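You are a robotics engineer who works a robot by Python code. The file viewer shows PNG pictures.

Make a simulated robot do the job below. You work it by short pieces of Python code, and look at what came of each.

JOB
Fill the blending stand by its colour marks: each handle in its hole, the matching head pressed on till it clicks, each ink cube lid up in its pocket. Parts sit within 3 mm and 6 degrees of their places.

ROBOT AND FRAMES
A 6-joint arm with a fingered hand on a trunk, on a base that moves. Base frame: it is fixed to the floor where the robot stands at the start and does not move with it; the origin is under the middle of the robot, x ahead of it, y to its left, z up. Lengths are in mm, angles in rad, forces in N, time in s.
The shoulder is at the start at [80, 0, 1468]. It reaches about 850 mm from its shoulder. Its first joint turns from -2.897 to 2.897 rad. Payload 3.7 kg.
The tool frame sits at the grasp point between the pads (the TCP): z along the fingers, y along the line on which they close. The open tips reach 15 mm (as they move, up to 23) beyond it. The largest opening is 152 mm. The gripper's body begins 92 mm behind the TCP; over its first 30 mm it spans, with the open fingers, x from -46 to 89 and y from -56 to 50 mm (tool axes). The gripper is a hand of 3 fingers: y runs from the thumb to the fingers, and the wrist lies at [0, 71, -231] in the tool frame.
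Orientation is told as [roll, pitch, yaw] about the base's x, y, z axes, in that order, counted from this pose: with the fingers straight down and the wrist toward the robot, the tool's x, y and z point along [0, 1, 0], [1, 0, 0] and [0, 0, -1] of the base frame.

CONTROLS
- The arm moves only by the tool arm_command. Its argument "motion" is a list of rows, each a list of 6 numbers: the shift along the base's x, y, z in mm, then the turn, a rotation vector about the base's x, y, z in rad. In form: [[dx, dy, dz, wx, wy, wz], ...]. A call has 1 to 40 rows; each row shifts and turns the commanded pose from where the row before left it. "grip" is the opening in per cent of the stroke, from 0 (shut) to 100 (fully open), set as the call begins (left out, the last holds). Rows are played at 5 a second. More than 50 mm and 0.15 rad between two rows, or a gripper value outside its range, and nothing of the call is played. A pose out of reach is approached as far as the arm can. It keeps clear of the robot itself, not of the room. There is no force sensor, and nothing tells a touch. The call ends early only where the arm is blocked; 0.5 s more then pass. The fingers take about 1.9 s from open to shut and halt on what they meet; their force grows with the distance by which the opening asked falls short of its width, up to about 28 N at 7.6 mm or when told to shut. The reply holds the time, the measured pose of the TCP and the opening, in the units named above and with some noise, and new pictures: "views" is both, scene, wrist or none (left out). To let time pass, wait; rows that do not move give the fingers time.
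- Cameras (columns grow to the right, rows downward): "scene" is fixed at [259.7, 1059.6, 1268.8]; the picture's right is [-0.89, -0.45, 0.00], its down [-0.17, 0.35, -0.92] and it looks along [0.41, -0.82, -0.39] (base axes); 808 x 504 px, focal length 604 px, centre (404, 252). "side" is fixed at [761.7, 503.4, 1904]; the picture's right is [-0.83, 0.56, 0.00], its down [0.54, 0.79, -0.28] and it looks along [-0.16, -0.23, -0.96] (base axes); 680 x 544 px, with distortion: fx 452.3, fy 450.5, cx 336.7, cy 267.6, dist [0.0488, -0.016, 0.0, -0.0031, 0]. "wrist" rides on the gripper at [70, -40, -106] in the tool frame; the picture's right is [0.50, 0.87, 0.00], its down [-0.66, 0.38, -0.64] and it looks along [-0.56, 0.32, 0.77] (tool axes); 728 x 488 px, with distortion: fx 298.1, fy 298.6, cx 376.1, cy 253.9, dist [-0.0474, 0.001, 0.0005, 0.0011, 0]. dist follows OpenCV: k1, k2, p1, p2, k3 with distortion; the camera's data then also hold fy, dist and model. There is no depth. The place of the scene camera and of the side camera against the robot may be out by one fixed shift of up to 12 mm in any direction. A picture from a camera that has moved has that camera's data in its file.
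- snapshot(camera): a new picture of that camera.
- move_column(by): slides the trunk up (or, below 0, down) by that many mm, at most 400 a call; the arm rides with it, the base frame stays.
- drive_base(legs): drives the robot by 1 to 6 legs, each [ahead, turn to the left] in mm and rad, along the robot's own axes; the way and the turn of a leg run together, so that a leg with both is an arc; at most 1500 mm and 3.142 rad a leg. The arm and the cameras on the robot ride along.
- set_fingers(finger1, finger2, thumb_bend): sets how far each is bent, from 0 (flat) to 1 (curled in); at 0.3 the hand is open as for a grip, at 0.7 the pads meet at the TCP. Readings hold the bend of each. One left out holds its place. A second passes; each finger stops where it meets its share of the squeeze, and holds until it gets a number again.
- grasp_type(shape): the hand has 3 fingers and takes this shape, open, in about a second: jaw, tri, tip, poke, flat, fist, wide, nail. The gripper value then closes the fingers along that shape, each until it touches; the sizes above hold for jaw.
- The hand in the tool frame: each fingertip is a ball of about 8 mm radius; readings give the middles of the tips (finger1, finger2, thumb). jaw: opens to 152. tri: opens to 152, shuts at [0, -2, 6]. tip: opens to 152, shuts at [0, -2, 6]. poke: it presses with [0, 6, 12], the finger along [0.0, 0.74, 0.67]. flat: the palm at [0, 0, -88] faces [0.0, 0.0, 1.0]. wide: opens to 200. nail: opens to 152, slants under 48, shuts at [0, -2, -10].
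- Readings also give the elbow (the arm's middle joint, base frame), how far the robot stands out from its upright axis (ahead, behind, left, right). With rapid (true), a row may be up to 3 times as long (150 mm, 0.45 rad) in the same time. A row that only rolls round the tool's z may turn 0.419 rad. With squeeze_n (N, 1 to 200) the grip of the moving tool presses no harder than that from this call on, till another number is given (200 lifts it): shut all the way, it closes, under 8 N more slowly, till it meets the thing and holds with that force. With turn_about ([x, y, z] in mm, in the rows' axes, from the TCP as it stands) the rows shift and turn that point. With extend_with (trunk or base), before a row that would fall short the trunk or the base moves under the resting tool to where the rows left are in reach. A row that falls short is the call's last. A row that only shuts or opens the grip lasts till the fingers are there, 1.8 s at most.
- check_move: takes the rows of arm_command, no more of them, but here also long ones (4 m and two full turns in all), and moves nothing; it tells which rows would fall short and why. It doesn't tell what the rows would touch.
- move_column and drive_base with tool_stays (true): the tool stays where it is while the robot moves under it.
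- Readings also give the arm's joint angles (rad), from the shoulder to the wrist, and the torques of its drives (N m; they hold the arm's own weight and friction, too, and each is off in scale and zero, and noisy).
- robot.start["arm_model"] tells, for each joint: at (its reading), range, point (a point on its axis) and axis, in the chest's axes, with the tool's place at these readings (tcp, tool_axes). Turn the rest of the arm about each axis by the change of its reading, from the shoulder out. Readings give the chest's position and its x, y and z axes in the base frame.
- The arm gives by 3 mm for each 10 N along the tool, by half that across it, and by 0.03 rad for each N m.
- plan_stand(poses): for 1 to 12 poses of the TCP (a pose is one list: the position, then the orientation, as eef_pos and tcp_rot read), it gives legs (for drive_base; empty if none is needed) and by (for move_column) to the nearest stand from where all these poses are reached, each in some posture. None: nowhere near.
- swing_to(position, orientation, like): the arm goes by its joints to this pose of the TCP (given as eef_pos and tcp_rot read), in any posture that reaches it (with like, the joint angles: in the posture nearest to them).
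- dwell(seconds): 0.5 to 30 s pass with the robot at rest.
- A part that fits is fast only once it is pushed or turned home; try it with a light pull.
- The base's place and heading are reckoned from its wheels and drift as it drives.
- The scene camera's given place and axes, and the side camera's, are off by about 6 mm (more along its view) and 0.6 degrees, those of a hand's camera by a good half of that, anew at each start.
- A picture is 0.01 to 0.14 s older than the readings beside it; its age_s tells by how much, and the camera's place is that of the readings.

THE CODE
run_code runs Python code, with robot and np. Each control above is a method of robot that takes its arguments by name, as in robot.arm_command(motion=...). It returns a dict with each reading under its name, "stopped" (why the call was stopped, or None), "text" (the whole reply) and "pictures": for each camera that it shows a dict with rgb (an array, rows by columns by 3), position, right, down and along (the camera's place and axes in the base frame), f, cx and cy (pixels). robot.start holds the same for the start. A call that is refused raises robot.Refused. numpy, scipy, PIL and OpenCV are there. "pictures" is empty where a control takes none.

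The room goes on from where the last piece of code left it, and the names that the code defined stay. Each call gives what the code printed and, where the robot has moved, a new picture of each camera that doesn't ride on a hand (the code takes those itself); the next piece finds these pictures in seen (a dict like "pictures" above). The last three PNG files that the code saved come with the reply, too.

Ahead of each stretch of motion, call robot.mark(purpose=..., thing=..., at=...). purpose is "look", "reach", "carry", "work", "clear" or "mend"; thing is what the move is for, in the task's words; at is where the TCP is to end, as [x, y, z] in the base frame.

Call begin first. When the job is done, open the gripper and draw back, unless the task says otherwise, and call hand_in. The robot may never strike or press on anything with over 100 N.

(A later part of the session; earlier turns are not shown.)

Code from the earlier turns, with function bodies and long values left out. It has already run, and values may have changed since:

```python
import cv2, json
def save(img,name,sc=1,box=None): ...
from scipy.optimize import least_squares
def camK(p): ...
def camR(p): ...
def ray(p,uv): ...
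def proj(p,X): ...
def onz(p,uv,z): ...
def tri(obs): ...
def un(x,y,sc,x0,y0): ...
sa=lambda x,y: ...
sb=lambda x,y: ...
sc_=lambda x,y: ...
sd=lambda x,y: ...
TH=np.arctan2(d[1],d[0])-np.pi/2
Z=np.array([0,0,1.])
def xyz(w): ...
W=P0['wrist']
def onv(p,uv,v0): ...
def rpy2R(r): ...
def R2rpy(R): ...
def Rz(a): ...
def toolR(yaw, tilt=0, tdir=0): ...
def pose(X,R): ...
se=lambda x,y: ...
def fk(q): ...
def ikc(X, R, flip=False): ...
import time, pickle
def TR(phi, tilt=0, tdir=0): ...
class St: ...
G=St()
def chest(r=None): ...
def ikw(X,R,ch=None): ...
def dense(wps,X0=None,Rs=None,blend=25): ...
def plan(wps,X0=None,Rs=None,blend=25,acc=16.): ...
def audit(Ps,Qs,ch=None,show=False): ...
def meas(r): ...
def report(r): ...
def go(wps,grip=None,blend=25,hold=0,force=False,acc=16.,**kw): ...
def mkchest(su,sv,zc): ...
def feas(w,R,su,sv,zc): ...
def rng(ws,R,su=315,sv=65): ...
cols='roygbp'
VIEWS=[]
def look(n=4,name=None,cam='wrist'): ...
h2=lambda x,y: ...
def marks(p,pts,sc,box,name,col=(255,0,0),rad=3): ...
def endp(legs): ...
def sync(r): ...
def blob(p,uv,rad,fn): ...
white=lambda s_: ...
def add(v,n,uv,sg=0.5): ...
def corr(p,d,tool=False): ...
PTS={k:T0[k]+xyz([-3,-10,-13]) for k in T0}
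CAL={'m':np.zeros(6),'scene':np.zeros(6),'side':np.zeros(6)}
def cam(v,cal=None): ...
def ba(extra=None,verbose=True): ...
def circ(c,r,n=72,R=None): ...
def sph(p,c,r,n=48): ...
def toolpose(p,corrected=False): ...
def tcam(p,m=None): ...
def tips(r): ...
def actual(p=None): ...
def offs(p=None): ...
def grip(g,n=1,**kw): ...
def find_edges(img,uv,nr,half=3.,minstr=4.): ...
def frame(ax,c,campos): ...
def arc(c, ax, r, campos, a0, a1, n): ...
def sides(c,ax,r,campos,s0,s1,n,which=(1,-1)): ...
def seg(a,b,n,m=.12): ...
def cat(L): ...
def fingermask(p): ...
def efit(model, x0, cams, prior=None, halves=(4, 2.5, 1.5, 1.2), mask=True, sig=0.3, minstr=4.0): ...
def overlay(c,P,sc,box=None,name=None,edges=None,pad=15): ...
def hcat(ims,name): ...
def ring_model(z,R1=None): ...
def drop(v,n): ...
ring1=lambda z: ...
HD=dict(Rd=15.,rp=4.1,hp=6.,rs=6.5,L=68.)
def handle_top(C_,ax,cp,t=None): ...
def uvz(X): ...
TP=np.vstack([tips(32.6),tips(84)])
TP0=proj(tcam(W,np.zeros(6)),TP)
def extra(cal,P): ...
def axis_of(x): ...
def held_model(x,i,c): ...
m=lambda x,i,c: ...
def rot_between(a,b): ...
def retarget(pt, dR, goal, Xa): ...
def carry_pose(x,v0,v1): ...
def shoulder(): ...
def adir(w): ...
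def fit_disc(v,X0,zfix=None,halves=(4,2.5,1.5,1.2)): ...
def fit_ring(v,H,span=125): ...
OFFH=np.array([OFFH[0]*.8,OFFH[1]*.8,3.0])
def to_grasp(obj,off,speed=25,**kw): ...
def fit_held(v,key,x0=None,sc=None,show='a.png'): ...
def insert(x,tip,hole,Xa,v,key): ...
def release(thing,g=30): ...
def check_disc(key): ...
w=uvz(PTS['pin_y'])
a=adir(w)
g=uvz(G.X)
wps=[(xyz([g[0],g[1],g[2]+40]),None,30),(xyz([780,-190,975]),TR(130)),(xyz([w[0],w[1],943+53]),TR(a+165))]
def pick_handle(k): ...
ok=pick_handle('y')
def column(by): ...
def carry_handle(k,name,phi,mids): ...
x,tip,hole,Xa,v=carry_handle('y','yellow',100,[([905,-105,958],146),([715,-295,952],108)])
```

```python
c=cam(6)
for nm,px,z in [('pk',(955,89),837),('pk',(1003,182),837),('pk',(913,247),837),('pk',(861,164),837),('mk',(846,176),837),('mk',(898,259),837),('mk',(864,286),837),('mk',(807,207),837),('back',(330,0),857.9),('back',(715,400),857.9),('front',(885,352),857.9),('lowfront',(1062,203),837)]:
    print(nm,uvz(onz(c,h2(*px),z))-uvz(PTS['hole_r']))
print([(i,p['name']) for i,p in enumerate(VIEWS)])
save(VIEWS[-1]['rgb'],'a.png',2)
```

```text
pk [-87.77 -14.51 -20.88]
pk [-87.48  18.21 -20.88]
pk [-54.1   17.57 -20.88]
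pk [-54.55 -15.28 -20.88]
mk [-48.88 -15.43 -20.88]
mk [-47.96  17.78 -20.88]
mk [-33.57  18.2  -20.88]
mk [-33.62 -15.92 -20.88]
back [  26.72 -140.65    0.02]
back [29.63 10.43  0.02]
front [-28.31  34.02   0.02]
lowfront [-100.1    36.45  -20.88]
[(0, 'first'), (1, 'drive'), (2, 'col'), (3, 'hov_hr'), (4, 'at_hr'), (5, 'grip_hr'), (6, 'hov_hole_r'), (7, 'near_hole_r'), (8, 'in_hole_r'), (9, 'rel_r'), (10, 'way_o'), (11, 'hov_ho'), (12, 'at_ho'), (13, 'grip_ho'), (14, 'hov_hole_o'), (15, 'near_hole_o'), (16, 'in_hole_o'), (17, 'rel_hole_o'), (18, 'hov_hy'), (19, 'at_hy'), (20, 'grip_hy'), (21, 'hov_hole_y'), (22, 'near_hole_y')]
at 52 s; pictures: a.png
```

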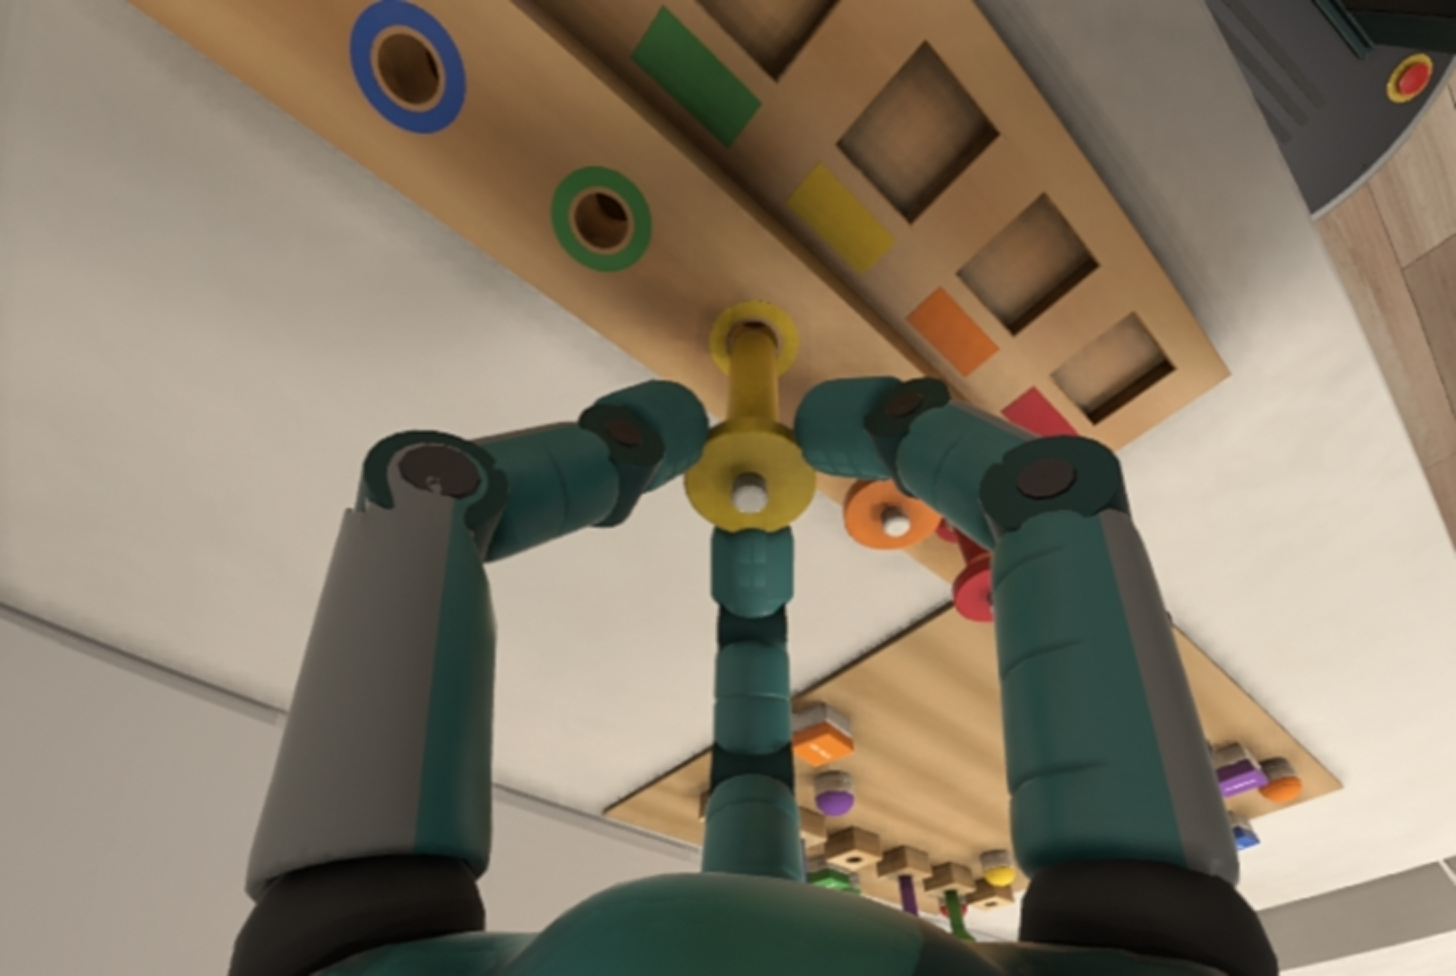

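```python
SK=['x','y','ang','zh','pitch','pu','ps','dz','mu','ma','mb','ro','ri','back','lowf','end']
SM=dict(x=PTS['hole_r'][0],y=PTS['hole_r'][1],ang=-0.75,zh=857.9,pitch=56.,pu=-70.8,ps=16.5,dz=21.,mu=-41.,ma=7.4,mb=16.8,ro=14.,ri=9.,back=29.,lowf=-100.,end=35.)
def sframe(M):
    a=TH+np.radians(M['ang']);return np.array([M['x'],M['y'],M['zh']]),np.array([np.cos(a),np.sin(a),0]),np.array([-np.sin(a),np.cos(a),0])
def spt(a,b,dz=0,M=None):
    M=M or SM;O,A,B=sframe(M);return O+a*A+b*B+dz*Z
def rect(c,A,B,ha,hb,n):
    k=[c+ha*A+hb*B,c-ha*A+hb*B,c-ha*A-hb*B,c+ha*A-hb*B];return [seg(k[j],k[(j+1)%4],n) for j in range(4)]
AN=np.linspace(0,2*np.pi,32,endpoint=False);CI=np.stack([np.cos(AN),np.sin(AN),0*AN],1);CT_=np.stack([-np.sin(AN),np.cos(AN),0*AN],1)
def stand_pts(M):
    O,A,B=sframe(M);L=[];lab=[]
    for i in range(6):
        c=O-i*M['pitch']*B
        L+=[(c+M['ro']*CI,CT_),(c+M['ri']*CI[::2],CT_[::2])];lab+=[('ring',i)]*32+[('ringi',i)]*16
        L+=rect(c+M['pu']*A-M['dz']*Z,A,B,M['ps'],M['ps'],7);lab+=[('pk',i)]*28
        L+=rect(c+M['mu']*A-M['dz']*Z,A,B,M['ma'],M['mb'],5);lab+=[('mk',i)]*20
    L.append(seg(O+M['back']*A+30*B,O+M['back']*A-310*B,40,.02));lab+=[('edge',0)]*40
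    L.append(seg(O+M['lowf']*A+30*B-M['dz']*Z,O+M['lowf']*A-310*B-M['dz']*Z,40,.02));lab+=[('edge',1)]*40
    L.append(seg(O+M['lowf']*A+M['end']*B-M['dz']*Z,O-35*A+M['end']*B-M['dz']*Z,10));lab+=[('edge',2)]*10
    P,Tn=cat(L);return P,Tn,lab
def hullmask(c,sets,grow=3):
    m=np.zeros(c['rgb'].shape[:2],np.uint8)
    for P in sets:
        if ((P-c['position'])@c['along']).min()<20: continue
        uv=proj(c,P)
        if np.abs(uv).max()>3000: continue
        cv2.fillConvexPoly(m,cv2.convexHull(uv.round().astype(np.int32)),1)
    return cv2.dilate(m,np.ones((2*grow+1,)*2,np.uint8))>0
def handle_sets(top,head=False):
    L=[np.vstack([circ(top+(5)*Z,5,12),circ(top,15.5,20),circ(top-5*Z,15.5,20),circ(top-18*Z,7.5,12)]),np.vstack([circ(top-15*Z,7,12),circ(top-(42 if head is not None else 67)*Z,7,12)])]
    if head: L.append(np.vstack([circ(top,15.5,20),circ(top+18*Z,15.5,20),circ(top+26*Z,8,20)]))
    return L
def bodymask(c):
    m=fingermask(c).copy();H,Wd=m.shape
    pm=np.zeros((H,Wd),np.uint8)
    for poly in([(105,488),(120,250),(160,200),(235,205),(260,270),(250,420),(480,420),(490,240),(520,205),(600,205),(640,250),(650,488)],):
        cv2.fillPoly(pm,[np.array(poly,np.int32)],1)
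    return m|(pm>0)
def stand_meas(c,M,occ,half,skip=()):
    P,Tn,lab=stand_pts(M);dep=(P-c['position'])@c['along'];lat=np.linalg.norm((P-c['position'])-np.outer(dep,c['along']),axis=1)
    ok=(dep>30)&(lat<1.7*dep);uv=proj(c,P);t2=proj(c,P+.05*Tn)-uv;t2/=np.linalg.norm(t2,axis=1)[:,None];nr=np.stack([t2[:,1],-t2[:,0]],1)
    uv=np.where(ok[:,None],uv,-10)
    e,o2=find_edges(c['rgb'].astype(np.float32),uv,nr,half,4.);ok&=o2
    m=bodymask(c)|hullmask(c,occ);ii=np.clip(uv.round().astype(int),0,[727,487]);ok&=~m[ii[:,1],ii[:,0]]
    ok&=np.array([l not in skip for l in lab])
    return e,nr,ok
def occ_for(v,placed,heads=(),held=True):
    L=[]
    for i in placed: L+=handle_sets(spt(0,-56*i,40),i in heads)
    Xa,Ra=actual(VIEWS[v])
    if held: L+=handle_sets(Xa-2*Z,None)
    return L
SV={6:[],7:[],8:[],9:[0],14:[0],15:[0],16:[0],17:[0,1],21:[0,1],22:[0,1]}
def stand_ba(SV,occs=None):
    vs=list(SV);x=np.concatenate([[SM[k] for k in SK],CAL['m']*[1,1,1,1e3,1e3,1e3]]+[CAL.get(v,np.zeros(6))*[1,1,1,1e3,1e3,1e3] for v in vs]);n=len(SK);sc6=np.array([1,1,1,1e-3,1e-3,1e-3])
    def unp(x):
        cal={'m':x[n:n+6]*sc6};cal.update({v:x[n+6+6*i:n+12+6*i]*sc6 for i,v in enumerate(vs)});return dict(zip(SK,x[:n])),cal
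    m0=np.array([.42,-.06,-.01,.71,2.44,2.74])
    for half in(4,2.5,1.5):
        M,cal=unp(x);ms={v:stand_meas(cam(v,cal),M,occs[v] if occs and v in occs else occ_for(v,SV[v]),half) for v in vs}
        def res(x):
            M,cal=unp(x);P=stand_pts(M)[0];out=[]
            for v in vs:
                e,nr,ok=ms[v];out.append(((proj(cam(v,cal),P[ok])-e[ok])*nr[ok]).sum(1)/.6)
            for v in vs: out.append(cal[v]/([1.]*3+[.002]*3))
            out.append((x[n:n+6]-m0)/[1,1,1,3,3,3]);out.append(((proj(tcam(W,cal['m']),TP)-TP0)/[.8,2.]).ravel());out.append([(M['pitch']-56)/.1])
            return np.concatenate(out)
        sol=least_squares(res,x,loss='soft_l1',f_scale=1,max_nfev=15);x=sol.x
    M,cal=unp(x);SM.update(M);CAL.update(cal);print({k:round(float(a),2) for k,a in M.items()},'rms px',np.median(np.abs(sol.fun))*.6*1.48);print('m',x[n:n+6])
    for v in vs: print(v,uvz(cam(v)['position']-corr(VIEWS[v],CAL['m'])['position']),cal[v][3:]*1e3,ms[v][2].sum(),'cmd err',uvz(toolpose(corr(VIEWS[v],cal[v]))[0]-VIEWS[v]['cmd'][0]))
    return ms
t0=time.time();ms=stand_ba(SV);print(time.time()-t0)
c=cam(22);marks(c,stand_pts(SM)[0][ms[22][2]],3,(150,0,650,300),'a.png',col=(0,255,255),rad=1)
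```

```text
{'x': 651.63, 'y': 126.81, 'ang': -0.76, 'zh': 857.73, 'pitch': 56.01, 'pu': -71.08, 'ps': 16.74, 'dz': 20.09, 'mu': -41.07, 'ma': 7.47, 'mb': 17.01, 'ro': 13.97, 'ri': 7.33, 'back': 28.94, 'lowf': -101.07, 'end': 35.19} rms px 0.12448613977800668
m [ 0.03  0.03  0.01 -0.45  0.06  0.73]
6 [ 1.36 -0.65 -0.21] [0.22 0.28 0.67] 218 cmd err [ 0.28 -1.02 -0.91]
7 [ 0.26 -0.86  0.34] [-0.1   0.15  0.16] 201 cmd err [ 0.16 -0.54 -0.24]
8 [ 0.35  0.35 -0.42] [-0.16 -0.85 -0.62] 190 cmd err [ 0.31 -0.37 -0.16]
9 [ 0.33  0.33 -0.39] [ 0.06 -0.72 -0.64] 191 cmd err [ 0.25 -0.36 -0.31]
14 [-0.04 -0.12  0.24] [-0.06 -0.94  0.13] 264 cmd err [-0.08  1.06  0.83]
15 [-0.17  0.56 -0.59] [-0.03  0.3  -0.05] 280 cmd err [ 0.    0.32 -0.39]
16 [-0.92 -0.49  0.22] [-0.31  0.2  -0.32] 265 cmd err [-0.37  0.29 -0.16]
17 [-1.02 -0.46  0.2 ] [-0.36  0.62 -0.31] 263 cmd err [-0.46  0.09  0.17]
21 [ 0.17  0.94 -0.75] [-0.53  0.42 -0.58] 326 cmd err [-0.79  0.93 -1.35]
22 [0.19 0.06 1.68] [ 0.65 -0.72  1.  ] 320 cmd err [-0.01  1.03 -1.19]
10.925670385360718
at 52 s; pictures: a.png
```

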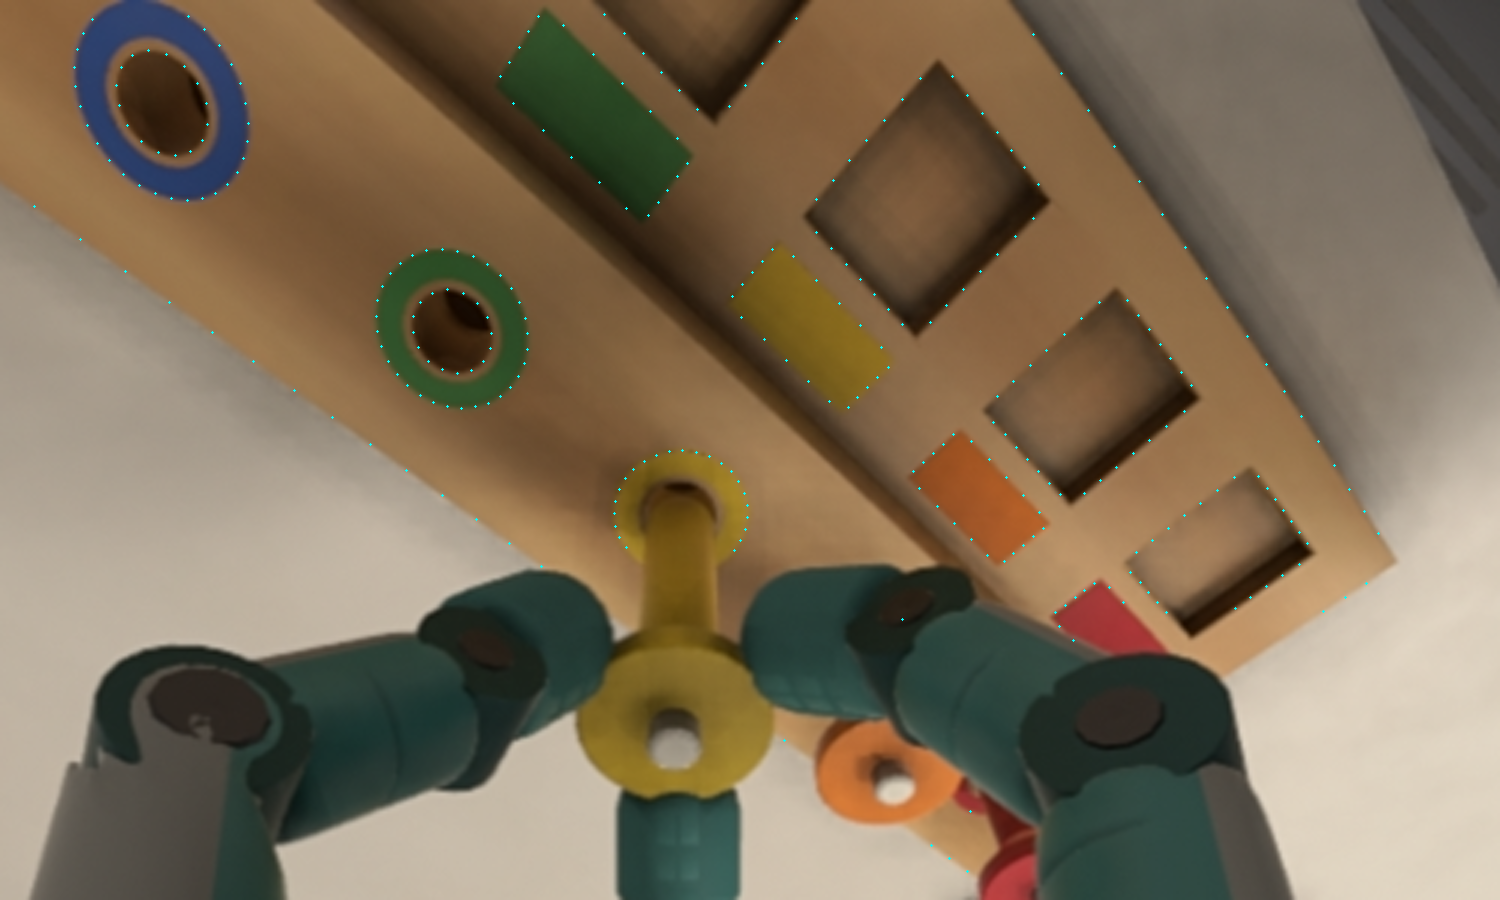

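```python
ZH=SM['zh']
for i,k in enumerate(cols): PTS['hole_'+k]=spt(0,-56*i)
def actual(p=None):
    p=p or VIEWS[-1];v=[i for i,q in enumerate(VIEWS) if q is p][0]
    return toolpose(corr(p,CAL[v]) if v in CAL else p)
PLACED=[0,1];HEADS=[];CUBES=[]
def cube_sets(i):
    O,A,B=sframe(SM);c=spt(SM['pu'],-56*i,-SM['dz'])
    return [np.array([c+a*17*A+b*17*B+z*Z for a in(-1,1) for b in(-1,1) for z in(0,17)])]
def locate(v,held=True,extra_occ=()):
    occ=occ_for(v,PLACED,HEADS,held)+list(extra_occ)
    for i in CUBES: occ+=cube_sets(i)
    P=stand_pts(SM)[0];x=np.zeros(6);sc6=np.array([1,1,1,1e-3,1e-3,1e-3]);base=corr(VIEWS[v],CAL['m'])
    for half in(5,2.5,1.5):
        e,nr,ok=stand_meas(corr(base,x*sc6),SM,occ,half)
        res=lambda x:np.concatenate([((proj(corr(base,x*sc6),P[ok])-e[ok])*nr[ok]).sum(1)/.4,x/[1.5,1.5,1.5,1.2,1.2,1.2]])
        sol=least_squares(res,x,loss='soft_l1' if half>2 else 'cauchy',f_scale=1);x=sol.x
    CAL[v]=x*sc6;locate.P=P[ok];print('locate',v,x,'n',ok.sum(),'rms',round(np.median(np.abs(sol.fun[:-6]))*.4*1.48,2),'cmd err',uvz(actual(VIEWS[v])[0]-VIEWS[v]['cmd'][0]))
def finish_insert(x,v,v1,key):
    hole=PTS[key];x1=carry_pose(x,v,v1);t1=x1[:3]-x1[5]*axis_of(x1);d=hole-t1;print('left',uvz(d),x1[3:5])
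    im=overlay(cam(v1),np.vstack([held_model(x1,0,cam(v1))[0],circ(hole,14,40)]),6)
    if np.hypot(d[0],d[1])>2 or d[2]>-1.5: save(im,'a.png');print('NOT INSERTED');return None
    r=go([(G.X+[d[0]*.9,d[1]*.9,-1.],None,6),(G.X+[d[0]*.9,d[1]*.9,d[2]-26.8],None,10)],blend=0,hold=1)
    look(4,'in_'+key);v2=len(VIEWS)-1;locate(v2);x2=carry_pose(x,v,v2);print('disc-hole',uvz(x2[:3]-hole))
    c=cam(v2);P,Tn=held_model(x2,0,c);P=P[:54];m=lambda y,i,c:(P+y[0]*c['right']+y[1]*c['down'],Tn[:54])
    y=efit(m,[0,0],[c]);print('shift in hand',y)
    hcat([im,overlay(c,np.vstack([P,circ(hole,14,40)]),6)],'a.png');return np.linalg.norm(y)
def insert(x,tip,hole,Xa,v,key):
    dR=rot_between(axis_of(x),Z);Xn,Rn=retarget(tip,dR,PTS[key]+[0,0,3.5],Xa)
    go([(Xn,Rn,14)],hold=1)
    look(4,'near_'+key);v1=len(VIEWS)-1;locate(v1);return finish_insert(x,v,v1,key)
def carry_handle(k,name,phi,mids):
    h=uvz(PTS['hole_'+k]);g=uvz(G.X)
    robot.mark(purpose='carry',thing=name+' handle',at=xyz([h[0],h[1],900]).tolist())
    wps=[(xyz([g[0],g[1],g[2]+40]),None,22)]+[(xyz(w),TR(ph)) for w,ph in mids]+[(xyz([h[0]+14,h[1]-2,942]),TR(phi))]
    go(wps,blend=20,hold=1)
    look(6,'hov_hole_'+k);v=len(VIEWS)-1;locate(v)
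    return fit_held(v,'hole_'+k,None,look(8,cam='scene'))+(v,)
locate(21);locate(22)
x,tip,hole,Xa=fit_held(21,'hole_y',None,None,None)
sh=finish_insert(x,21,22,'hole_y')
```

```text
locate 21 [ 0.62  0.08  1.05 -0.56  0.43 -0.54] n 327 rms 0.12 cmd err [-0.8   0.93 -1.35]
locate 22 [-0.05  1.31 -1.13  0.32 -0.6   1.02] n 319 rms 0.12 cmd err [-0.    1.06 -1.19]
disc [ 644.42 -315.43  938.7 ] tilt% [2.18 0.49] inl 100 rms 0.28 0.13 tip [ 642.97 -315.76  872.22] hole [ 630.37 -315.83  857.73] tip-hole [12.6   0.07 14.49] tool [-2.16  0.87  0.95]
left [-0.95 -0.4  -2.98] [ 0.56 -0.24]
t 53.7 stop None uvz [ 628.07 -316.68  899.8 ] err [-0.68  1.63  0.28] rot err [0.14 0.2  0.01] gap 27.7 chest z 1243.9
locate 23 [ 0.67 -0.82  0.61  0.05 -0.18 -0.4 ] n 293 rms 0.15 cmd err [-0.53  0.47 -1.18]
disc-hole [-0.06 -0.7  39.71]
shift in hand [-0.01  0.02]
at 54 s; pictures: scene, side, a.png
```

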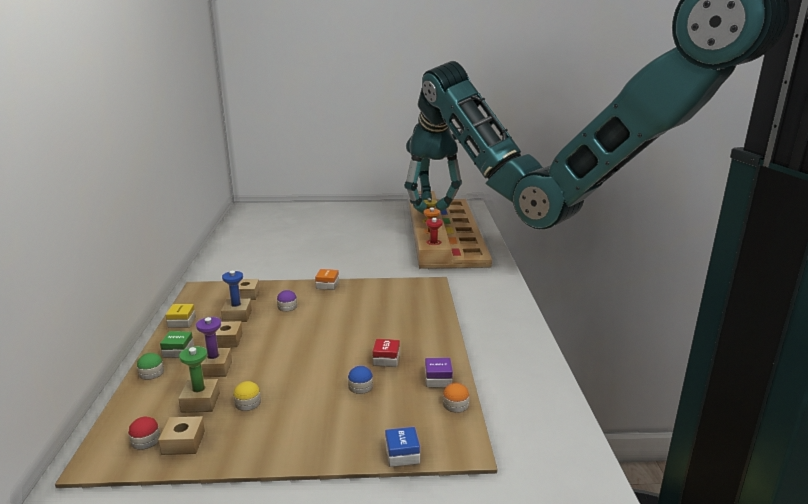

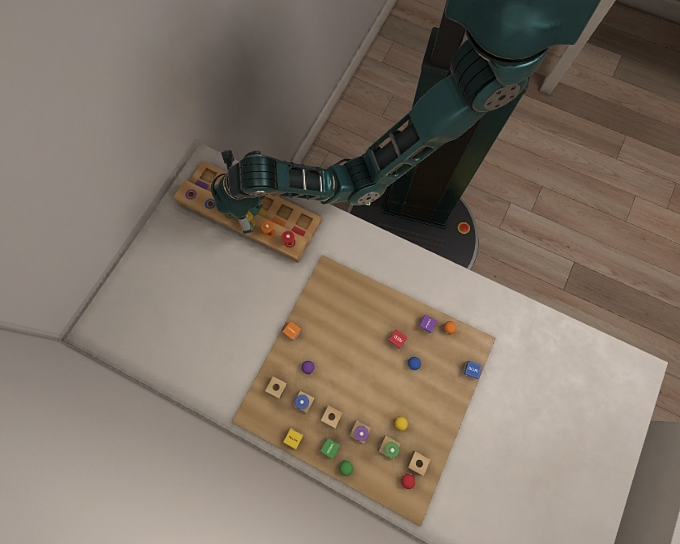

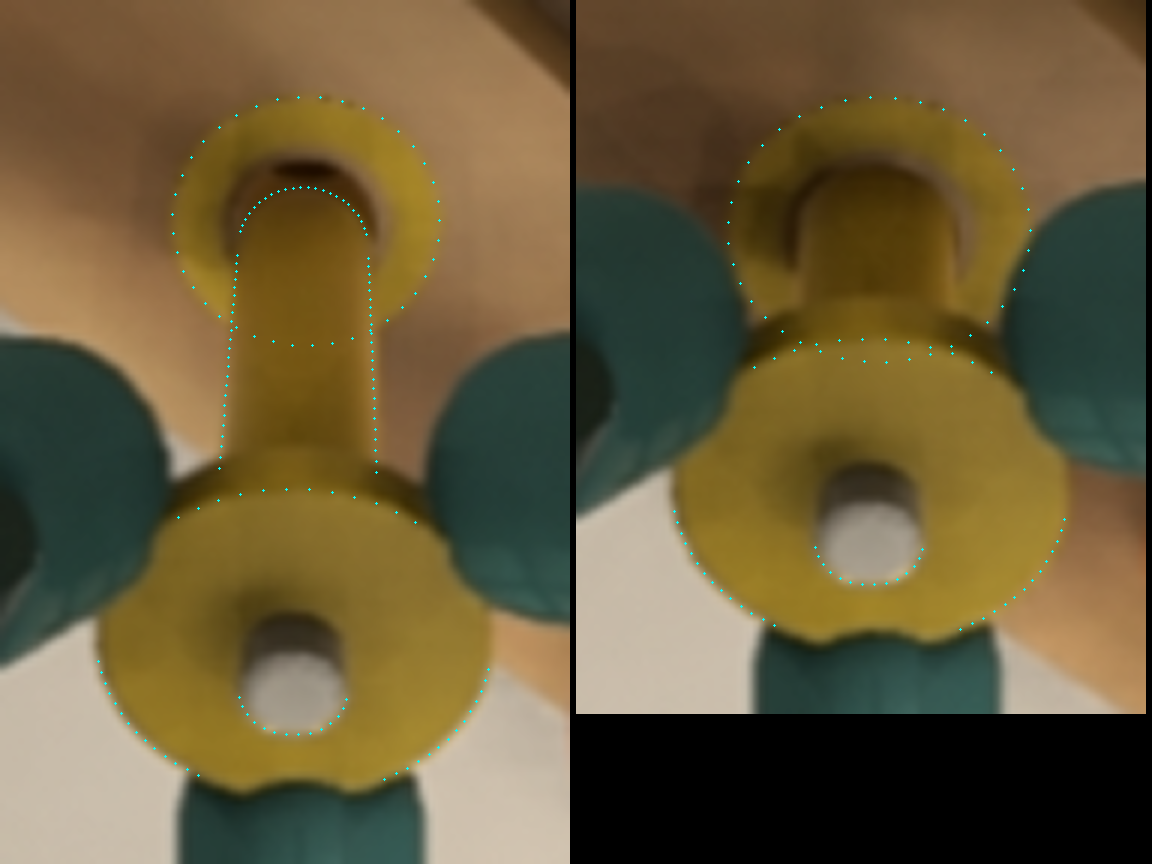

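```python
def check_disc(key):
    look(3,'rel_'+key);v=len(VIEWS)-1;locate(v);d=fit_disc(v,PTS[key]+[0,0,39.8]);print('standing',uvz(d-PTS[key]),efit.rms)
def fetch_handle(k,name,mids,tilt=0,rel=166):
    w=uvz(PTS['pin_'+k]);a=adir(w);g=uvz(G.X)
    robot.mark(purpose='reach',thing=name+' handle',at=(PTS['pin_'+k]-[0,0,2]).tolist())
    wps=[(xyz([g[0],g[1],g[2]+40]),None,30)]+[(xyz(w_),TR(ph)) for w_,ph in mids]+[(xyz([w[0],w[1],938]),TR(a+rel,tilt,a))]
    go(wps,blend=30,hold=1);return pick_handle(k)
release('yellow handle');PLACED.append(2);check_disc('hole_y')
ok=fetch_handle('g','green',[([730,-230,952],115),([890,120,955],168)],tilt=1,rel=168);print(ok)
```

```text
t 55.1 stop None uvz [ 628.39 -317.55  898.8 ] err [-0.36  0.77 -0.72] rot err [0.14 0.2  0.01] gap 45.1 chest z 1243.9
[[26.8, 14.8, 6.6], [-26.8, 16.6, 5.6], [0.9, -30.9, 6.3]] [0.58, 0.58, 0.58]
locate 24 [ 0.79 -0.9   0.6   0.29  0.02 -0.22] n 295 rms 0.15 cmd err [-0.64  0.51 -1.72]
standing [-0.44 -0.22 40.18] 0.24211062890800455
t 59.1 stop None uvz [946.98 210.09 936.  ] err [-0.97  1.8  -2.  ] rot err [-0.08  0.29 -0.07] gap 45.1 chest z 1243.9
[948.38 206.86 893.47] 0.27104576206097536 [947.95 208.29 898.49]
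t 60.1 stop None uvz [950.66 206.01 896.9 ] err [ 0.29  1.19 -2.02] rot err [-0.02  0.19 -0.19] gap 45.1 chest z 1243.9
[946.84 207.81 893.16] 0.2779588003928117 in tool [-1.98  2.89  3.56]
t 61.4 stop None uvz [950.88 206.   897.2 ] err [ 0.51  1.19 -1.72] rot err [ 0.03  0.22 -0.13] gap 26.3 chest z 1243.9
[[18.9, 10.3, 6.0], [-17.2, 9.8, 5.6], [0.3, -20.2, 5.3]] [0.63, 0.65, 0.63]
True
at 61 s; pictures: scene, side, a.png
```

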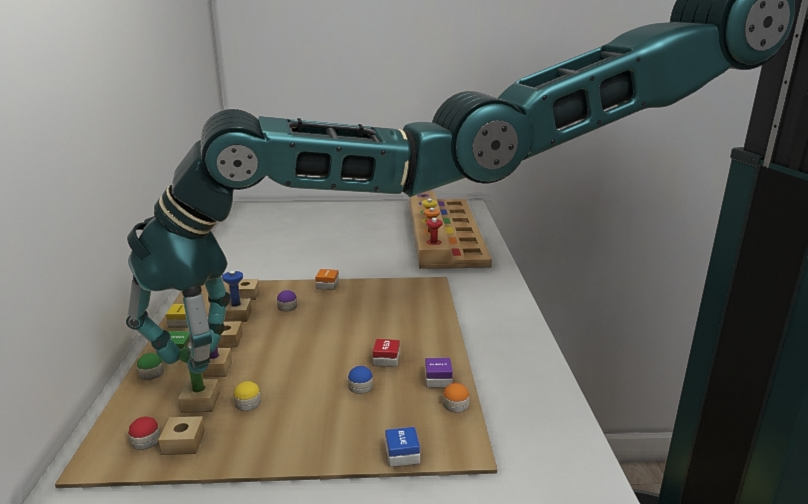

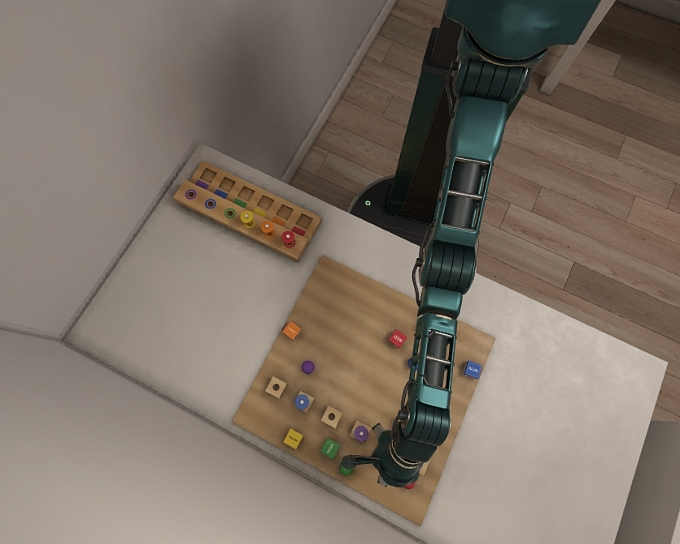

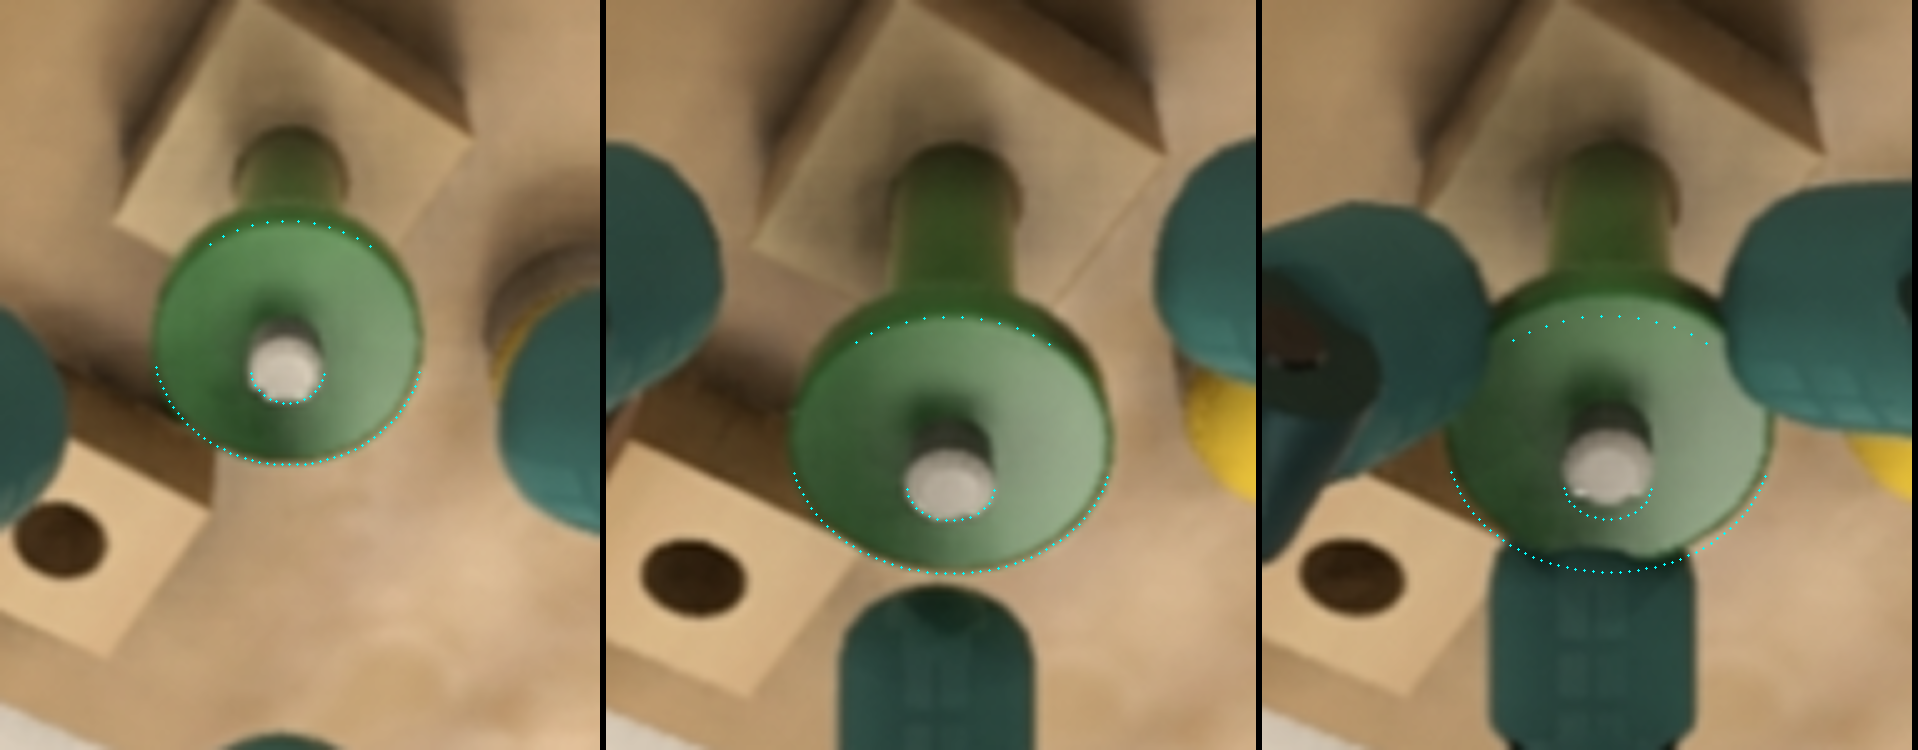

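```python
def fit_held(v,key,x0=None,sc=None,show='a.png'):
    cw=cam(v);Xa,Ra=actual(VIEWS[v])
    if x0 is None:
        pin=blob(cw,(377,245),12,lambda s_:np.clip((s_.min(2)/(s_.max(2)+1)-.68)*10,0,1)*np.clip((s_.min(2)-95)/30,0,1))
        x0=list(onz(cw,pin,Xa[2]+2.5)-5*Z)+[0,0,HD['L'],6.55]
    pr=lambda x:np.array([(x[5]-HD['L'])/.05,(x[6]-6.55)/.1,((x[:3]-Xa)@Ra[:,2]-2.5)/.7])
    best=None
    for a in(-4,0,4):
        for b in(-4,0,4):
            xx=np.array(x0,float);xx[3]+=a;xx[4]+=b
            xx=efit(held_model,xx,[cw],halves=(3,2,1.3),prior=pr,minstr=3)
            e,nr,ok=efit.M[0];dd=np.abs(((proj(cw,held_model(xx,0,cw)[0])-e)*nr).sum(1));sc_=(ok&(dd<.45)).sum()
            if best is None or sc_>best[0]: best=(sc_,xx,efit.rms)
    x=best[1];hole=PTS[key]
    tip=x[:3]-x[5]*axis_of(x);print('disc',uvz(x),'tilt%',x[3:5],'inl',best[0],'rms',round(best[2],2),'tip-hole',uvz(tip-hole),'tool',Ra.T@(x[:3]-Xa))
    if show:
        ims=[overlay(cw,np.vstack([held_model(x,0,cw)[0],circ(hole,14,40)]),6)]
        if sc is not None:
            cs=corr(sc,CAL['scene']);ims.append(overlay(cs,np.vstack([held_model(x,1,cs)[0],circ(hole,14,30),circ(x[:3],15,30)]),14,pad=6))
        hcat(ims,show)
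    return x,tip,hole,Xa
x,tip,hole,Xa,v=carry_handle('g','green',100,[([895,172,962],176),([790,-130,962],135),([705,-352,952],106)])
```

```text
t 66.3 stop None uvz [ 642.54 -372.19  940.3 ] err [-0.98  1.7  -1.7 ] rot err [ 0.11 -0.13 -0.27] gap 26.1 chest z 1243.9
locate 28 [ 0.26 -0.15  1.02  0.4  -1.22  2.35] n 344 rms 0.12 cmd err [-1.09  1.11 -1.31]
disc [ 642.29 -371.01  937.3 ] tilt% [-1.48 -2.  ] inl 113 rms 0.21 tip-hole [13.75  2.22 13.1 ] tool [-0.15  1.78  3.38]
at 66 s; pictures: scene, side, a.png
```

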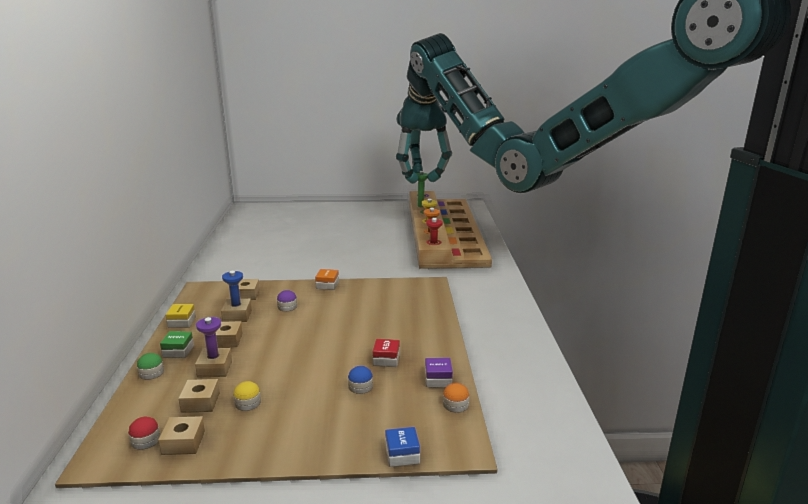

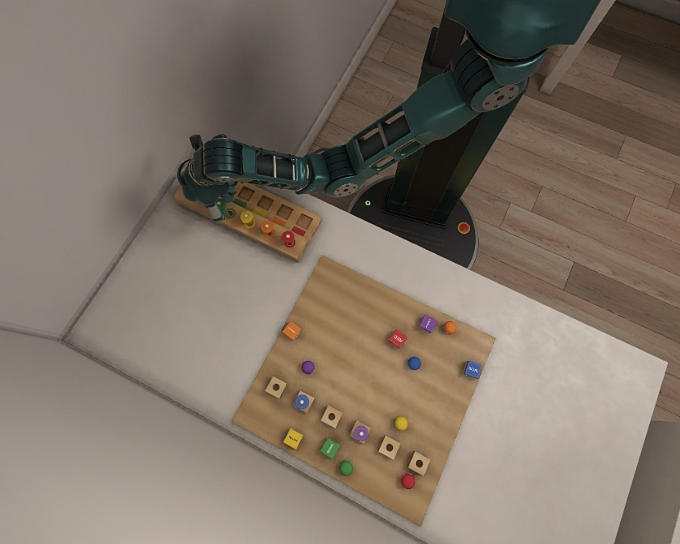

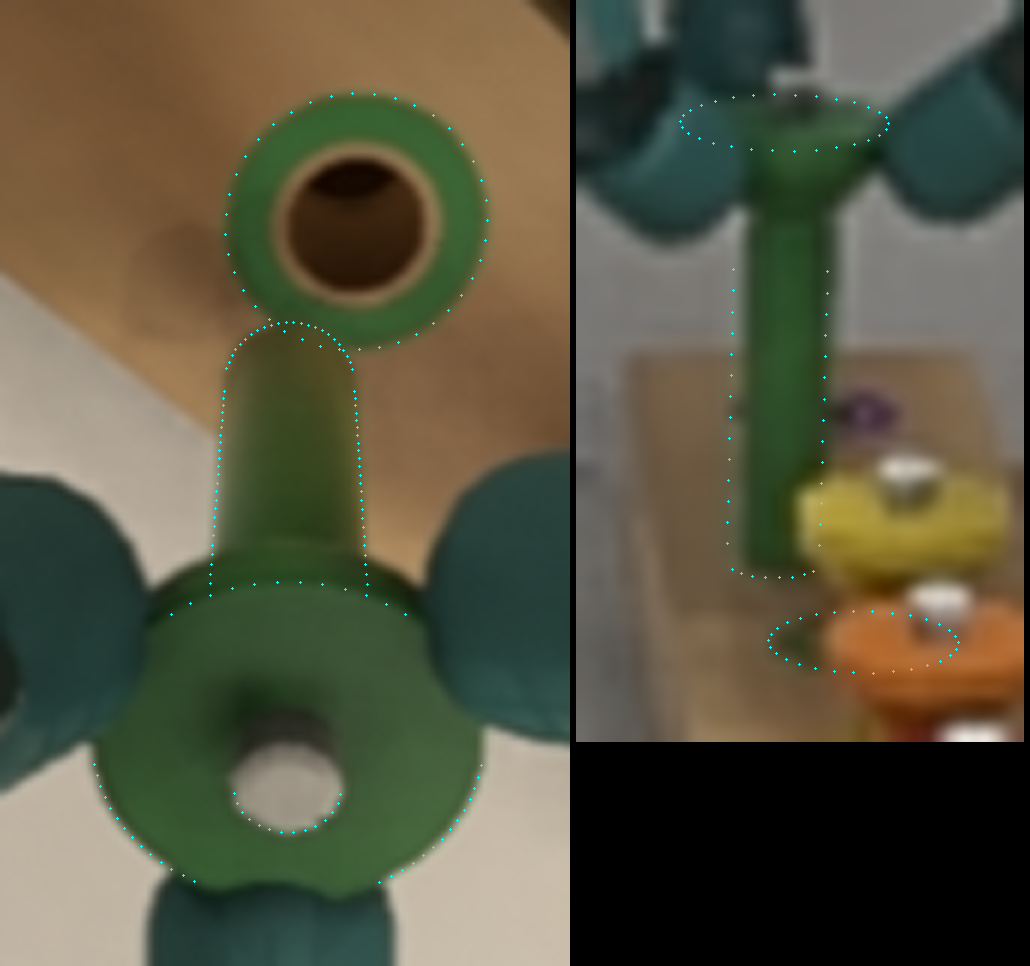

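```python
sh=insert(x,tip,hole,Xa,v,'hole_g')
```

```text
t 67.3 stop None uvz [ 630.9  -373.42  931.1 ] err [ 0.1   1.3  -1.35] rot err [ 0.2   0.23 -0.11] gap 26.0 chest z 1243.9
locate 29 [-0.2  -0.06  0.61 -0.35  0.93  0.27] n 324 rms 0.14 cmd err [-1.15  1.26 -1.72]
left [ 0.33 -0.48 -3.1 ] [ 0.39 -0.47]
t 68.8 stop None uvz [ 629.39 -374.3   902.2 ] err [-1.72  0.85 -0.35] rot err [ 0.2   0.23 -0.11] gap 25.9 chest z 1243.9
locate 30 [ 0.33  0.72 -0.22 -0.1   0.09 -1.26] n 305 rms 0.15 cmd err [-0.15  0.97 -1.25]
disc-hole [ 1.22 -0.56 40.16]
shift in hand [-0.1   0.09]
at 69 s; pictures: scene, side, a.png
```

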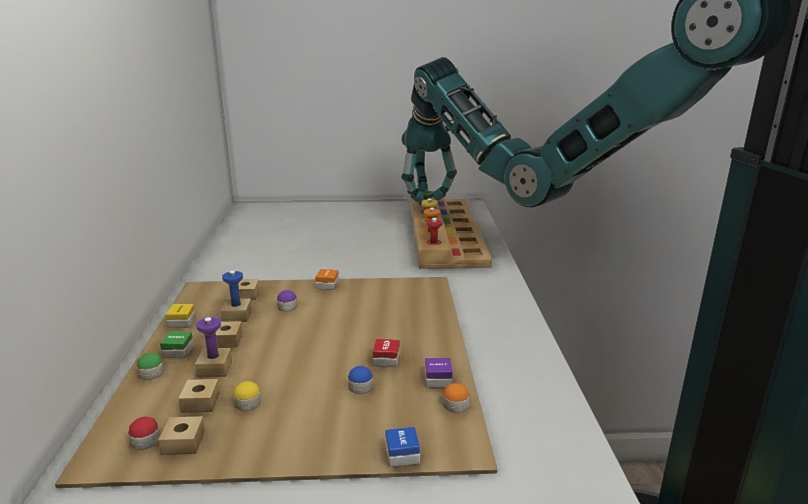

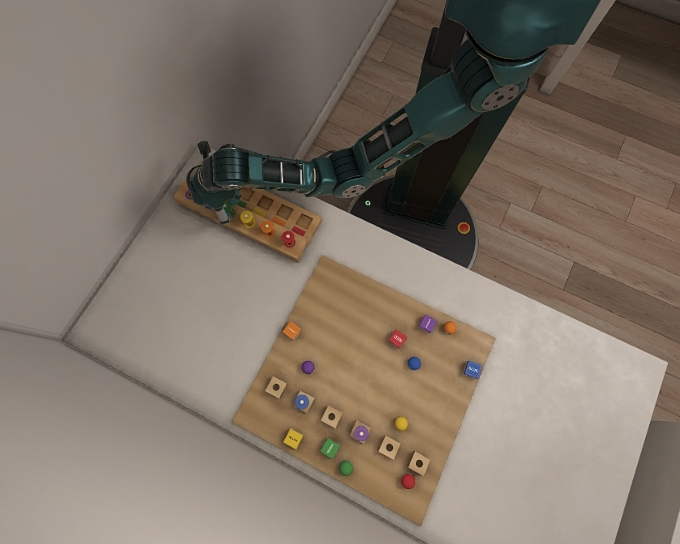

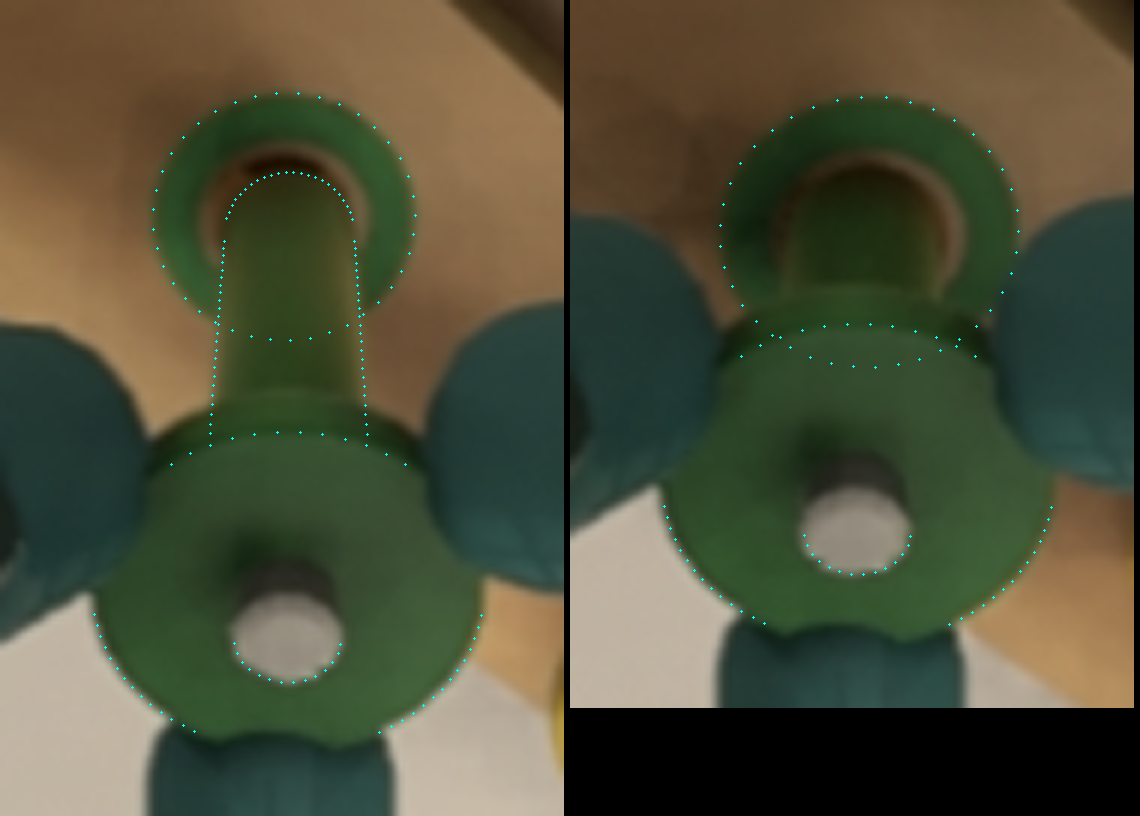

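```python
BIAS=xyz([-0.4,1.0,-1.3])
def fuse(v,wt=0.7):
    p=VIEWS[v];X,R=toolpose(p);d=wt*(p['cmd'][0]+BIAS-X);CAL[v]=np.concatenate([camR(p)@d,np.zeros(3)])
OFFH=np.array([-0.8,1.0,2.8])
def pick_handle(k):
    look(4,'hov_h'+k);v=len(VIEWS)-1;fuse(v);d=fit_disc(v,PTS['pin_'+k]-5*Z,893.5);print(uvz(d),efit.rms,uvz(PTS['pin_'+k]))
    im0=overlay(cam(v),fit_disc.P,5,box=(320,120,440,270))
    if np.linalg.norm((d-PTS['pin_'+k])[:2])>3.5: save(im0,'a.png');print('far off');return False
    to_grasp(d,OFFH)
    look(4,'at_h'+k);v=len(VIEWS)-1;fuse(v);d=fit_disc(v,d,None);Xa,Ra=actual();print(uvz(d),efit.rms,'in tool',Ra.T@(d-Xa))
    im1=overlay(cam(v),fit_disc.P,5,box=(310,150,440,300))
    if np.linalg.norm(Ra.T@(d-Xa)-OFFH)<2.2:
        r=grip(0,squeeze_n=14)
        look(4,'grip_h'+k);hcat([im0,im1,overlay(cam(v)|{'rgb':VIEWS[-1]['rgb']},fit_disc.P,5,box=(310,150,440,300))],'a.png');return 24<r['finger_gap']<31
    hcat([im0,im1],'a.png');return False
release('green handle');PLACED.append(3);check_disc('hole_g')
ok=fetch_handle('b','blue',[([730,-290,952],112),([900,-60,955],150)],tilt=0,rel=163);print(ok)
```

```text
t 70.1 stop None uvz [ 629.39 -374.3   902.3 ] err [-1.72  0.85 -0.25] rot err [ 0.2   0.23 -0.11] gap 46.0 chest z 1243.9
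[[26.3, 14.9, 6.2], [-26.5, 16.2, 6.2], [-0.3, -30.5, 5.9]] [0.58, 0.58, 0.58]
locate 31 [ 0.38  0.69 -0.22  0.04  0.15 -1.17] n 306 rms 0.13 cmd err [-0.19  0.98 -1.17]
standing [ 0.15  0.75 38.86] 0.1639727194642497
t 73.5 stop None uvz [946.99  -0.32 936.9 ] err [ 0.26  1.81 -1.1 ] rot err [ 0.11  0.01 -0.26] gap 46.1 chest z 1243.9
[946.34  -1.93 893.5 ] 0.1995440110607597 [946.73  -2.12 898.53]
t 74.7 stop None uvz [946.31  -1.54 897.  ] err [-0.77  2.78 -0.7 ] rot err [ 0.23  0.03 -0.38] gap 46.1 chest z 1243.9
[946.49  -2.32 893.48] 0.16542664376507316 in tool [-0.69  0.67  2.84]
t 76.0 stop None uvz [946.57  -1.69 897.1 ] err [-0.51  2.63 -0.6 ] rot err [ 0.23  0.03 -0.38] gap 26.4 chest z 1243.9
[[19.7, 12.3, 5.9], [-16.2, 9.0, 5.7], [-0.2, -19.0, 5.0]] [0.63, 0.65, 0.63]
True
at 76 s; pictures: scene, side, a.png
```

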